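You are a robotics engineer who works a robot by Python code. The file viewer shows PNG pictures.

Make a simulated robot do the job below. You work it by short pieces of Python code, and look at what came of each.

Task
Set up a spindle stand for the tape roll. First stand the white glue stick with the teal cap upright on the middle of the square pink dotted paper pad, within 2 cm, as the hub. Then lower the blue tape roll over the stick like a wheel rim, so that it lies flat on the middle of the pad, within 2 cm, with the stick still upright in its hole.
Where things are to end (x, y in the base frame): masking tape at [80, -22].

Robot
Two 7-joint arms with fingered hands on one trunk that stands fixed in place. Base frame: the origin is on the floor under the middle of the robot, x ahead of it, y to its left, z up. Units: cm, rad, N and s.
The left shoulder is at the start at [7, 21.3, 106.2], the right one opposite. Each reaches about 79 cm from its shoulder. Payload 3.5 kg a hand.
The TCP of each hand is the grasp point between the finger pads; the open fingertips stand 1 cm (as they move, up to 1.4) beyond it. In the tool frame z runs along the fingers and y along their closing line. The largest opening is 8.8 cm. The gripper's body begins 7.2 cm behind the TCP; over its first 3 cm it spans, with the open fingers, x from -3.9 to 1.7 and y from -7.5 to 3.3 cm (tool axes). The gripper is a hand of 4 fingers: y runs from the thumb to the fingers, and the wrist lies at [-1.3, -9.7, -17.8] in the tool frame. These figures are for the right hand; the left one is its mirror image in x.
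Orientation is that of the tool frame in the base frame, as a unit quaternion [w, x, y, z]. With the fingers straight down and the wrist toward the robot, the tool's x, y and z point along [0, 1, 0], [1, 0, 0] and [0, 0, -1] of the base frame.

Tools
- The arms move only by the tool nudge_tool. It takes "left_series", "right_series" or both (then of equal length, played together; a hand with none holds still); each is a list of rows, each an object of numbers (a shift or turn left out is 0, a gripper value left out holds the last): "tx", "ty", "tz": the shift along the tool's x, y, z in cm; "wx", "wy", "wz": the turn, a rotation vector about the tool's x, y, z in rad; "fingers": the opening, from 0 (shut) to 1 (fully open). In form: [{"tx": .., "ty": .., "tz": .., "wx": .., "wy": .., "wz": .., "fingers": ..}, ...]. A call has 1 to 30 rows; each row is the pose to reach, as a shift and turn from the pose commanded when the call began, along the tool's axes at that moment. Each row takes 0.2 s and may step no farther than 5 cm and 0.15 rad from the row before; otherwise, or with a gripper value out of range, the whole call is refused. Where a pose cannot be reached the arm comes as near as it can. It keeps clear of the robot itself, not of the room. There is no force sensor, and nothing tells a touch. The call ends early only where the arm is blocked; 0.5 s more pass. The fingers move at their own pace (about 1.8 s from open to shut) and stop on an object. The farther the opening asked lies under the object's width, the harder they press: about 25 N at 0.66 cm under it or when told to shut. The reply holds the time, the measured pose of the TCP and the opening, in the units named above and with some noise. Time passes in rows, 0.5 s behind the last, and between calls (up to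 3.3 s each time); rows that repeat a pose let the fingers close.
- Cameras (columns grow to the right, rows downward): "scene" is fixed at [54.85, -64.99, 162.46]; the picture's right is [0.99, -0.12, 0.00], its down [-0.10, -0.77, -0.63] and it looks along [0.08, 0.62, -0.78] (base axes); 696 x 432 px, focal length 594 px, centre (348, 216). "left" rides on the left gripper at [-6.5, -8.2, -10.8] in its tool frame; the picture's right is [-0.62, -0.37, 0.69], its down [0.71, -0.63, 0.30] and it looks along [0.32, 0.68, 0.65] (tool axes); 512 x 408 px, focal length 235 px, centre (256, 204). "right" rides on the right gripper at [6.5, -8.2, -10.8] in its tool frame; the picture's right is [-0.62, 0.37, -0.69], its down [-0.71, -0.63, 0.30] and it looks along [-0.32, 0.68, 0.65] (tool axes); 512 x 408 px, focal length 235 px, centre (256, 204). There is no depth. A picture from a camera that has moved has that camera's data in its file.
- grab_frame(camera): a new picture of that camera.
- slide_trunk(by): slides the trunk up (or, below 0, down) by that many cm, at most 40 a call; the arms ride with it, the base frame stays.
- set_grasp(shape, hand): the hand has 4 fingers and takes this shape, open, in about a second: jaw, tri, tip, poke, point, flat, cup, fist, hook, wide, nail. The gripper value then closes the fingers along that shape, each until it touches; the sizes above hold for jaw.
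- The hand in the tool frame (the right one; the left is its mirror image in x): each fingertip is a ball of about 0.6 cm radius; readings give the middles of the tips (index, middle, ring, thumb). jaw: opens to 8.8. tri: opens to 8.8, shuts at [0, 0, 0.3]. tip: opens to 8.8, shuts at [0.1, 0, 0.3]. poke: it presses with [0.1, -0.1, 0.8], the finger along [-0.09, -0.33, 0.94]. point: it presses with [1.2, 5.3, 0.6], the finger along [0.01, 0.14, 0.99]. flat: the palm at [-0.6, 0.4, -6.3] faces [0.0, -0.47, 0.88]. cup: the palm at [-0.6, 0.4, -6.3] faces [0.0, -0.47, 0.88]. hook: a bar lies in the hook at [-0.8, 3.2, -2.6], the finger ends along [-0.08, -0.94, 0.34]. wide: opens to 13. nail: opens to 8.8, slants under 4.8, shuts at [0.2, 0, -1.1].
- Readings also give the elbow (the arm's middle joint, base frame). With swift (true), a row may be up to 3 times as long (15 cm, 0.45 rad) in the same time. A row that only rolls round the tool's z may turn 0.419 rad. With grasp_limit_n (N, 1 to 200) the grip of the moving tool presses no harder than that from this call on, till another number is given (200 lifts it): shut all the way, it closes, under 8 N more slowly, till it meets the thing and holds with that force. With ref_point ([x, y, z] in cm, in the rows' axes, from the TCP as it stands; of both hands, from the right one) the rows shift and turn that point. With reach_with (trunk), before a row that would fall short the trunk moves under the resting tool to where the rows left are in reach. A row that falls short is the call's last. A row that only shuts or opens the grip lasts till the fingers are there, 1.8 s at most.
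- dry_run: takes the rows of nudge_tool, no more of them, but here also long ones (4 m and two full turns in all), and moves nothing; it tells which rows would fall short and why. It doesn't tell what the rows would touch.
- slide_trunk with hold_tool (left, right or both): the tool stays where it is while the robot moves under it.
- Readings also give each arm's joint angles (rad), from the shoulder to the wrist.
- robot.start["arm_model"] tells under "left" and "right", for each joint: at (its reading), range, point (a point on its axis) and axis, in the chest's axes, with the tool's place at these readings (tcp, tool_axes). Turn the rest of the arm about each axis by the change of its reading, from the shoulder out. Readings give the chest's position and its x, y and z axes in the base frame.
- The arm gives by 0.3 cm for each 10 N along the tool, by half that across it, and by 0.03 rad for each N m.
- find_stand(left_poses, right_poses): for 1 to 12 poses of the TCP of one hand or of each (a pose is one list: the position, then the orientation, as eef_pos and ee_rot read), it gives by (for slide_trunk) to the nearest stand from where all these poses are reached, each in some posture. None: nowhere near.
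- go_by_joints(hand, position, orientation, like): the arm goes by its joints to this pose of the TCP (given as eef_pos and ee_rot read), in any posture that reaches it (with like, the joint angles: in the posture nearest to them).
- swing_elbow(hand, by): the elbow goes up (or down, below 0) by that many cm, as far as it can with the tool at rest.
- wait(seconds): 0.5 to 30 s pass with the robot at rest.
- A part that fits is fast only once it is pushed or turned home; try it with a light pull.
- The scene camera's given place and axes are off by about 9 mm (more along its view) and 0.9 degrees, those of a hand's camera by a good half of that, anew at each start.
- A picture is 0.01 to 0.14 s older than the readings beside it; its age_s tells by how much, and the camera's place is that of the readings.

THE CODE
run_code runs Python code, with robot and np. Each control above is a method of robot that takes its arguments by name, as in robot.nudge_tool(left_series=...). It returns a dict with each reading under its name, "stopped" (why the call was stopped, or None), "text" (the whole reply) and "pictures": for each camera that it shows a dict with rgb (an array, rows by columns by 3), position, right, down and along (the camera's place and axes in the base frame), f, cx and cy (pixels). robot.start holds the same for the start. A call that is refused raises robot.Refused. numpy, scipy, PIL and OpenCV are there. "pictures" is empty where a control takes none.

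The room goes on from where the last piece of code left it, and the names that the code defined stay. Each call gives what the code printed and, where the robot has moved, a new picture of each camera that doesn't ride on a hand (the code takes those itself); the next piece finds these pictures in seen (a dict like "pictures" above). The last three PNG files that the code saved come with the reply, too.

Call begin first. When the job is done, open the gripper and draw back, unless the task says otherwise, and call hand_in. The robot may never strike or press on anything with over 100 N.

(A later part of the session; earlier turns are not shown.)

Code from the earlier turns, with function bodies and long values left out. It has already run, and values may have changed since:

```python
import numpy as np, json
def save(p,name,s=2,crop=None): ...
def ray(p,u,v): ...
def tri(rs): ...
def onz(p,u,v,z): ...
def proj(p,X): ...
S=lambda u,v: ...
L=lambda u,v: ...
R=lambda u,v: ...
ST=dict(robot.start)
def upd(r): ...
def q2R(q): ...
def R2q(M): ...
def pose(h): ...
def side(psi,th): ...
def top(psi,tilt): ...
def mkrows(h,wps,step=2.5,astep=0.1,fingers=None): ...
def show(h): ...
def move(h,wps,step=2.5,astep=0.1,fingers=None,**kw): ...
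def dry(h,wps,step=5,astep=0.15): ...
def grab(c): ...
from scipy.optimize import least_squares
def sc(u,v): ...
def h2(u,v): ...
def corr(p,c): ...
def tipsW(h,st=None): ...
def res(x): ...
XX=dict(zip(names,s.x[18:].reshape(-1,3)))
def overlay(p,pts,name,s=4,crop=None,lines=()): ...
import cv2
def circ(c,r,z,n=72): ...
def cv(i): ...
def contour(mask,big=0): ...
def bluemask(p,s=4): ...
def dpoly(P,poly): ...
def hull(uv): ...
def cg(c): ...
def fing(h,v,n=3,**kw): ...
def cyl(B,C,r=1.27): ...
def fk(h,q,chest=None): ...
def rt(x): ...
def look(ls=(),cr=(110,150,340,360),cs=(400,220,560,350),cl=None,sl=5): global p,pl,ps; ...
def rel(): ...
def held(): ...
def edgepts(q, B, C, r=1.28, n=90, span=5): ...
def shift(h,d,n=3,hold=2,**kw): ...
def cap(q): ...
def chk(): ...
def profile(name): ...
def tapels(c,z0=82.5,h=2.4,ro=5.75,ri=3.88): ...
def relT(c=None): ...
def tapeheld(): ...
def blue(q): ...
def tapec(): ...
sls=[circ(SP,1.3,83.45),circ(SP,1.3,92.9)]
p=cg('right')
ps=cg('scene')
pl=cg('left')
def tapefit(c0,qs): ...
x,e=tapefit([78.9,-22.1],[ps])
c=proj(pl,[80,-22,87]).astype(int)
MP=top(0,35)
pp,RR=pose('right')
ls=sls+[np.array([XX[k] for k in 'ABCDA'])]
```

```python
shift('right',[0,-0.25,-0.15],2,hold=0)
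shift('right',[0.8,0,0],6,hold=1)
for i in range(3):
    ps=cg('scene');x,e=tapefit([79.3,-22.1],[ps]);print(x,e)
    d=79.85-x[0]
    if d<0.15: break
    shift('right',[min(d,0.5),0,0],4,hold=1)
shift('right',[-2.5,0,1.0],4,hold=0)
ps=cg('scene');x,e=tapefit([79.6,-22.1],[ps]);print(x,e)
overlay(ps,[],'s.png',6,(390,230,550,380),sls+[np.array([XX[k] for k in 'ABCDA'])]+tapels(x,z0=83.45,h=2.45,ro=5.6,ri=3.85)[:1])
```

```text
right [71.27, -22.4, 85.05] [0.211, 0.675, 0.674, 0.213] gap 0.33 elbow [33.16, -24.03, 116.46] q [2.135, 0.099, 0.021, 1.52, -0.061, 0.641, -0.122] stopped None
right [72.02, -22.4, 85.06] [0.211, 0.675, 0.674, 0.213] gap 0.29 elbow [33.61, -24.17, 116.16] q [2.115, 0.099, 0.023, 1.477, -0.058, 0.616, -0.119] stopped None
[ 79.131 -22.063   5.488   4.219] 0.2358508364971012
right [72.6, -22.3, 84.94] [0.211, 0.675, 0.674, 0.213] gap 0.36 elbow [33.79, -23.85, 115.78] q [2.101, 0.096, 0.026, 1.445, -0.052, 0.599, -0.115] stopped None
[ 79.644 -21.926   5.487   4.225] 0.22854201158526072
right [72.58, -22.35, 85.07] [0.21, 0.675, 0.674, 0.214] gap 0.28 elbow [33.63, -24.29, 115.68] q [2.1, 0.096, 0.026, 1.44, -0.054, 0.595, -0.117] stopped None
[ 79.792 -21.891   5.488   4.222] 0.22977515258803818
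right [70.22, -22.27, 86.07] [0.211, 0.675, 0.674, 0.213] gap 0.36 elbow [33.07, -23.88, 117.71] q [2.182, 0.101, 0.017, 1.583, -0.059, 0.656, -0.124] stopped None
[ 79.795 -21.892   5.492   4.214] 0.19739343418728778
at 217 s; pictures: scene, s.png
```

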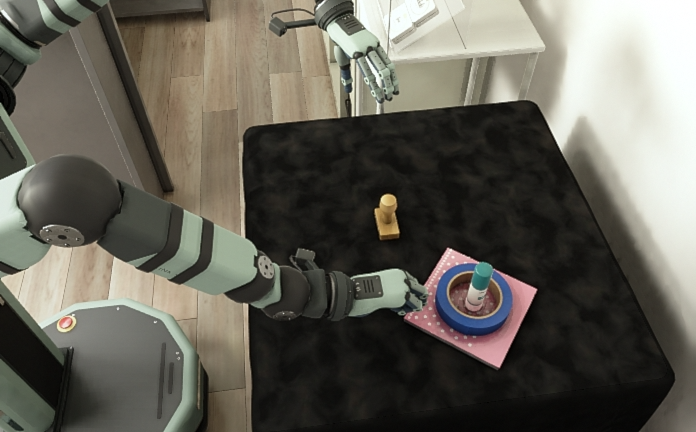

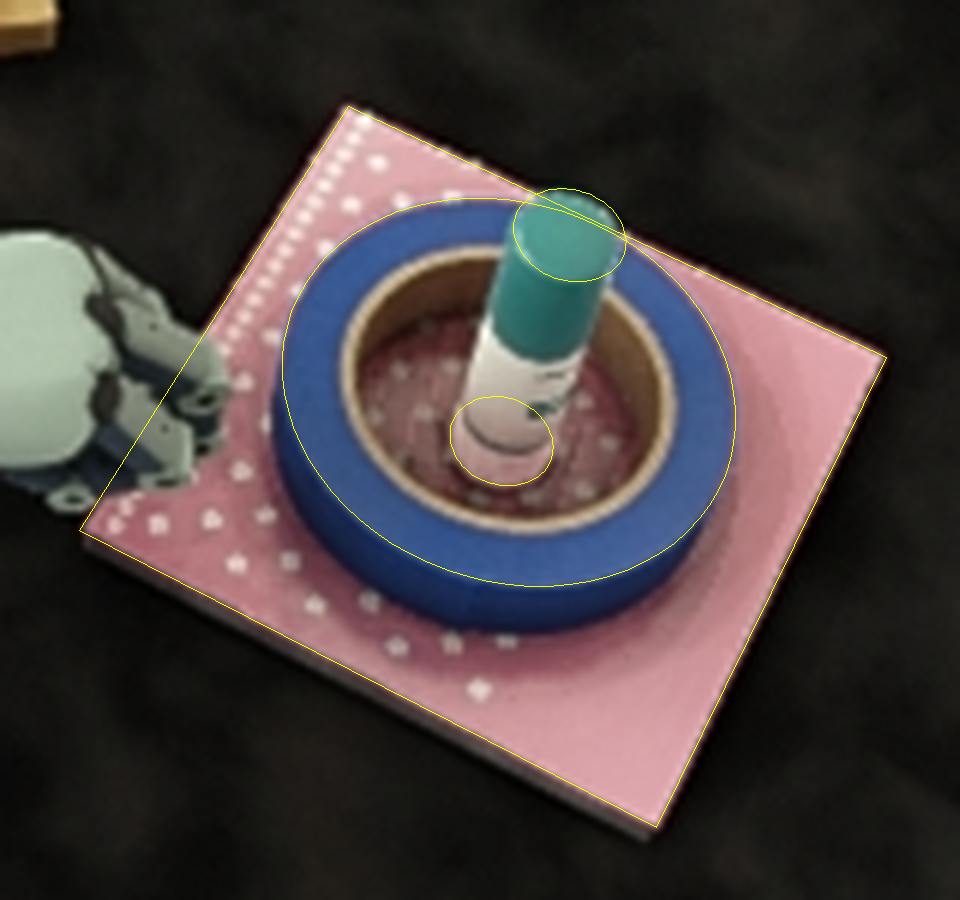

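```python
move('right',[([63,-23,94],MP),([50,-29,103],top(0,10))],step=1.8)
fing('right',1.0,3,grasp_limit_n=200)
pl=cg('left')
move('left',[([58,13,106],top(-40,10))])
upd(robot.wait(seconds=3))
ps=cg('scene');p=cg('right');print(tapefit([79.8,-22],[ps]))
overlay(ps,[XX['stamp']],'s.png',5,(350,180,550,380),sls+[np.array([XX[k] for k in 'ABCDA'])])
save(p,'r.png',4,(60,20,300,220));c=proj(pl,[80,-22,87]).astype(int);save(pl,'l.png',6,(c[0]-70,c[1]-70,c[0]+90,c[1]+90))
```

```text
right [50.09, -28.99, 102.82] [0.063, 0.703, 0.706, 0.062] gap 0.36 elbow [14.58, -18.26, 132.09] q [2.969, -0.152, -0.55, 2.058, -0.543, -0.159, -0.115] stopped None
right [50.05, -28.99, 102.83] [0.063, 0.703, 0.706, 0.062] gap 8.19 elbow [14.47, -18.21, 131.84] q [2.971, -0.152, -0.546, 2.059, -0.541, -0.159, -0.115] stopped None
[[0.81, 4.9, 0.22], [-0.72, 5.01, 0.34], [-2.08, -0.57, -4.58], [-0.06, -5.16, 0.07]]
left [58.02, 12.89, 105.91] [0.081, 0.903, 0.42, 0.036] gap 8.75 elbow [22.06, 32.99, 126.38] q [2.651, 0.464, 0.548, 1.571, 0.223, -0.536, -0.796] stopped None
(array([ 79.791, -21.896,   5.502,   4.215]), np.float64(0.16013575134782648))
at 233 s; pictures: scene, s.png, r.png, l.png
```

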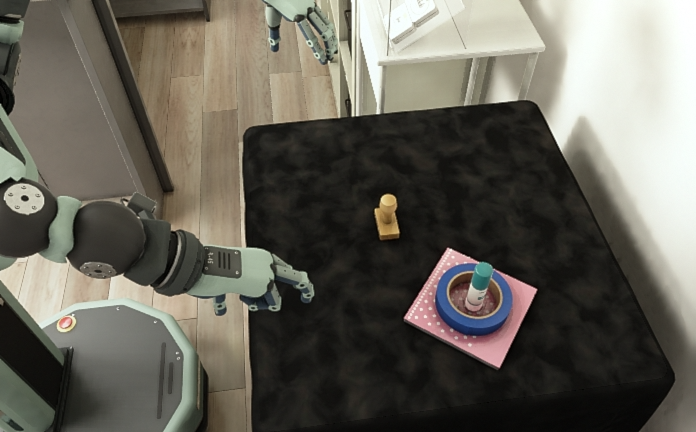

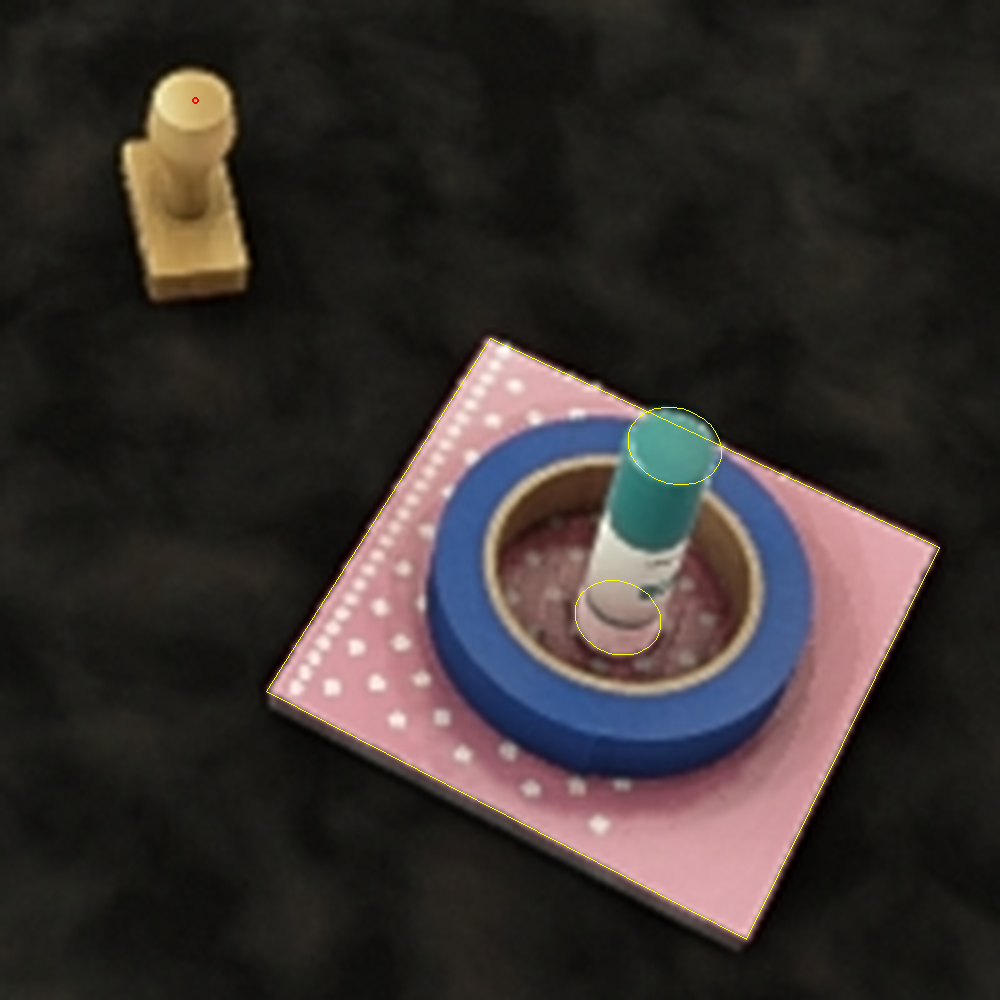

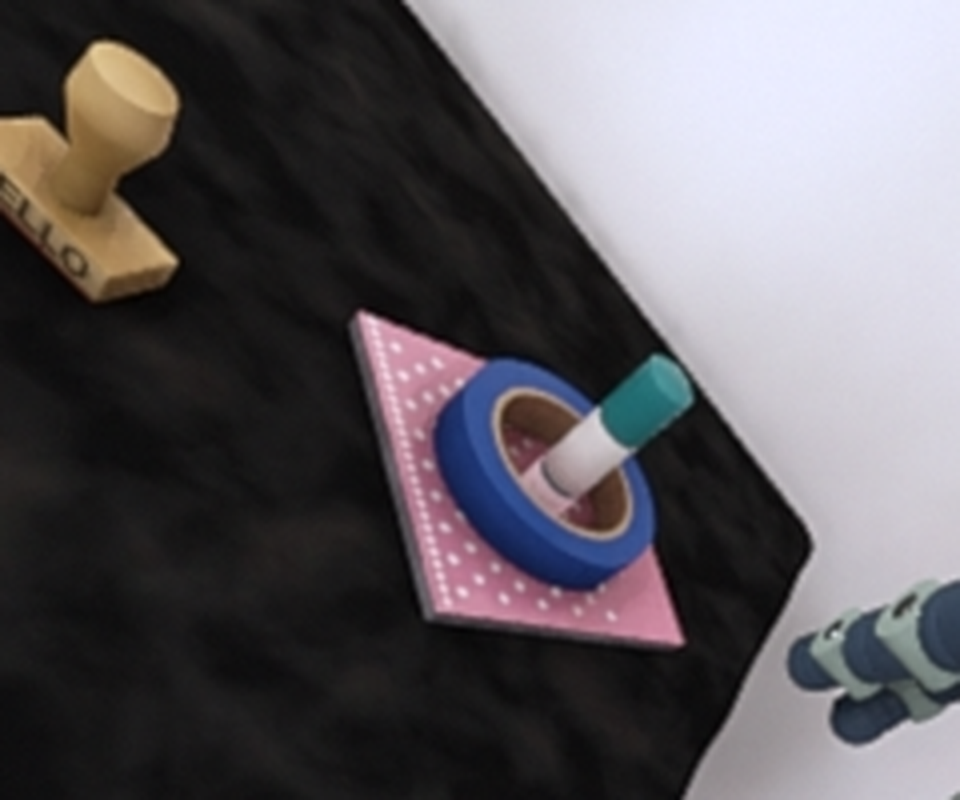

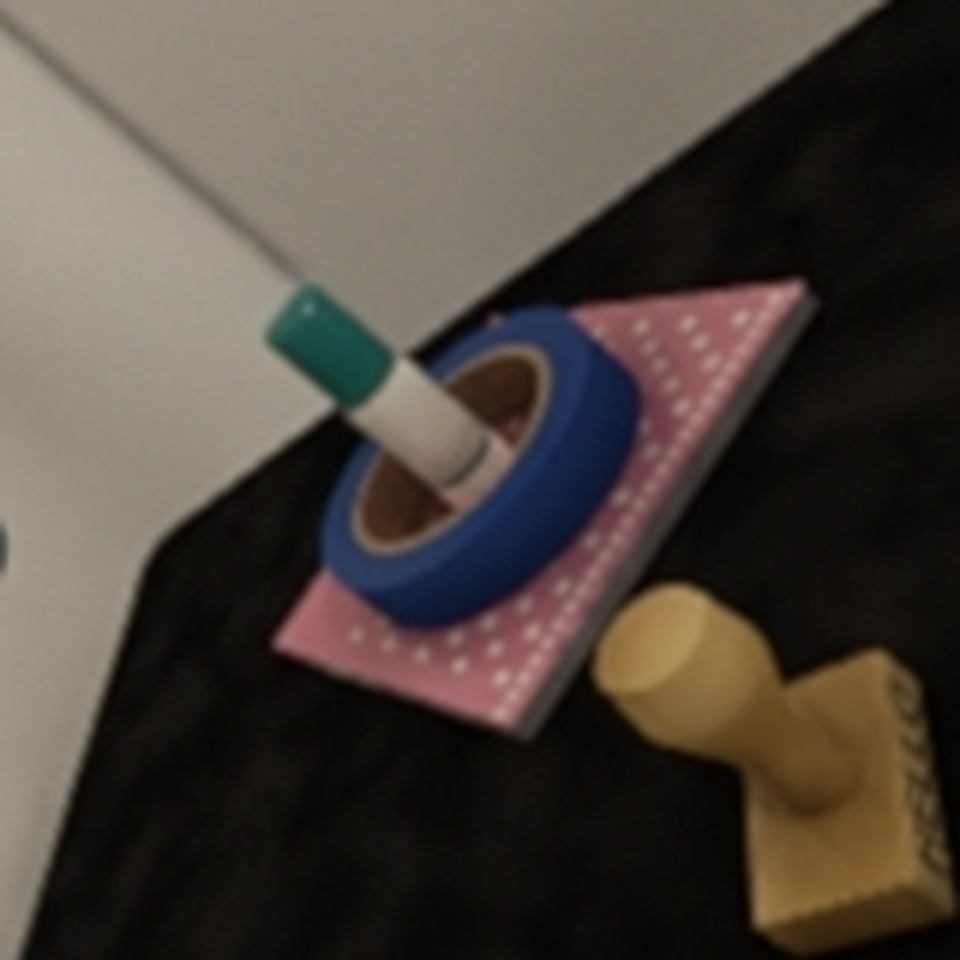

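Request:
hand_in()

```text
Handed in.
```

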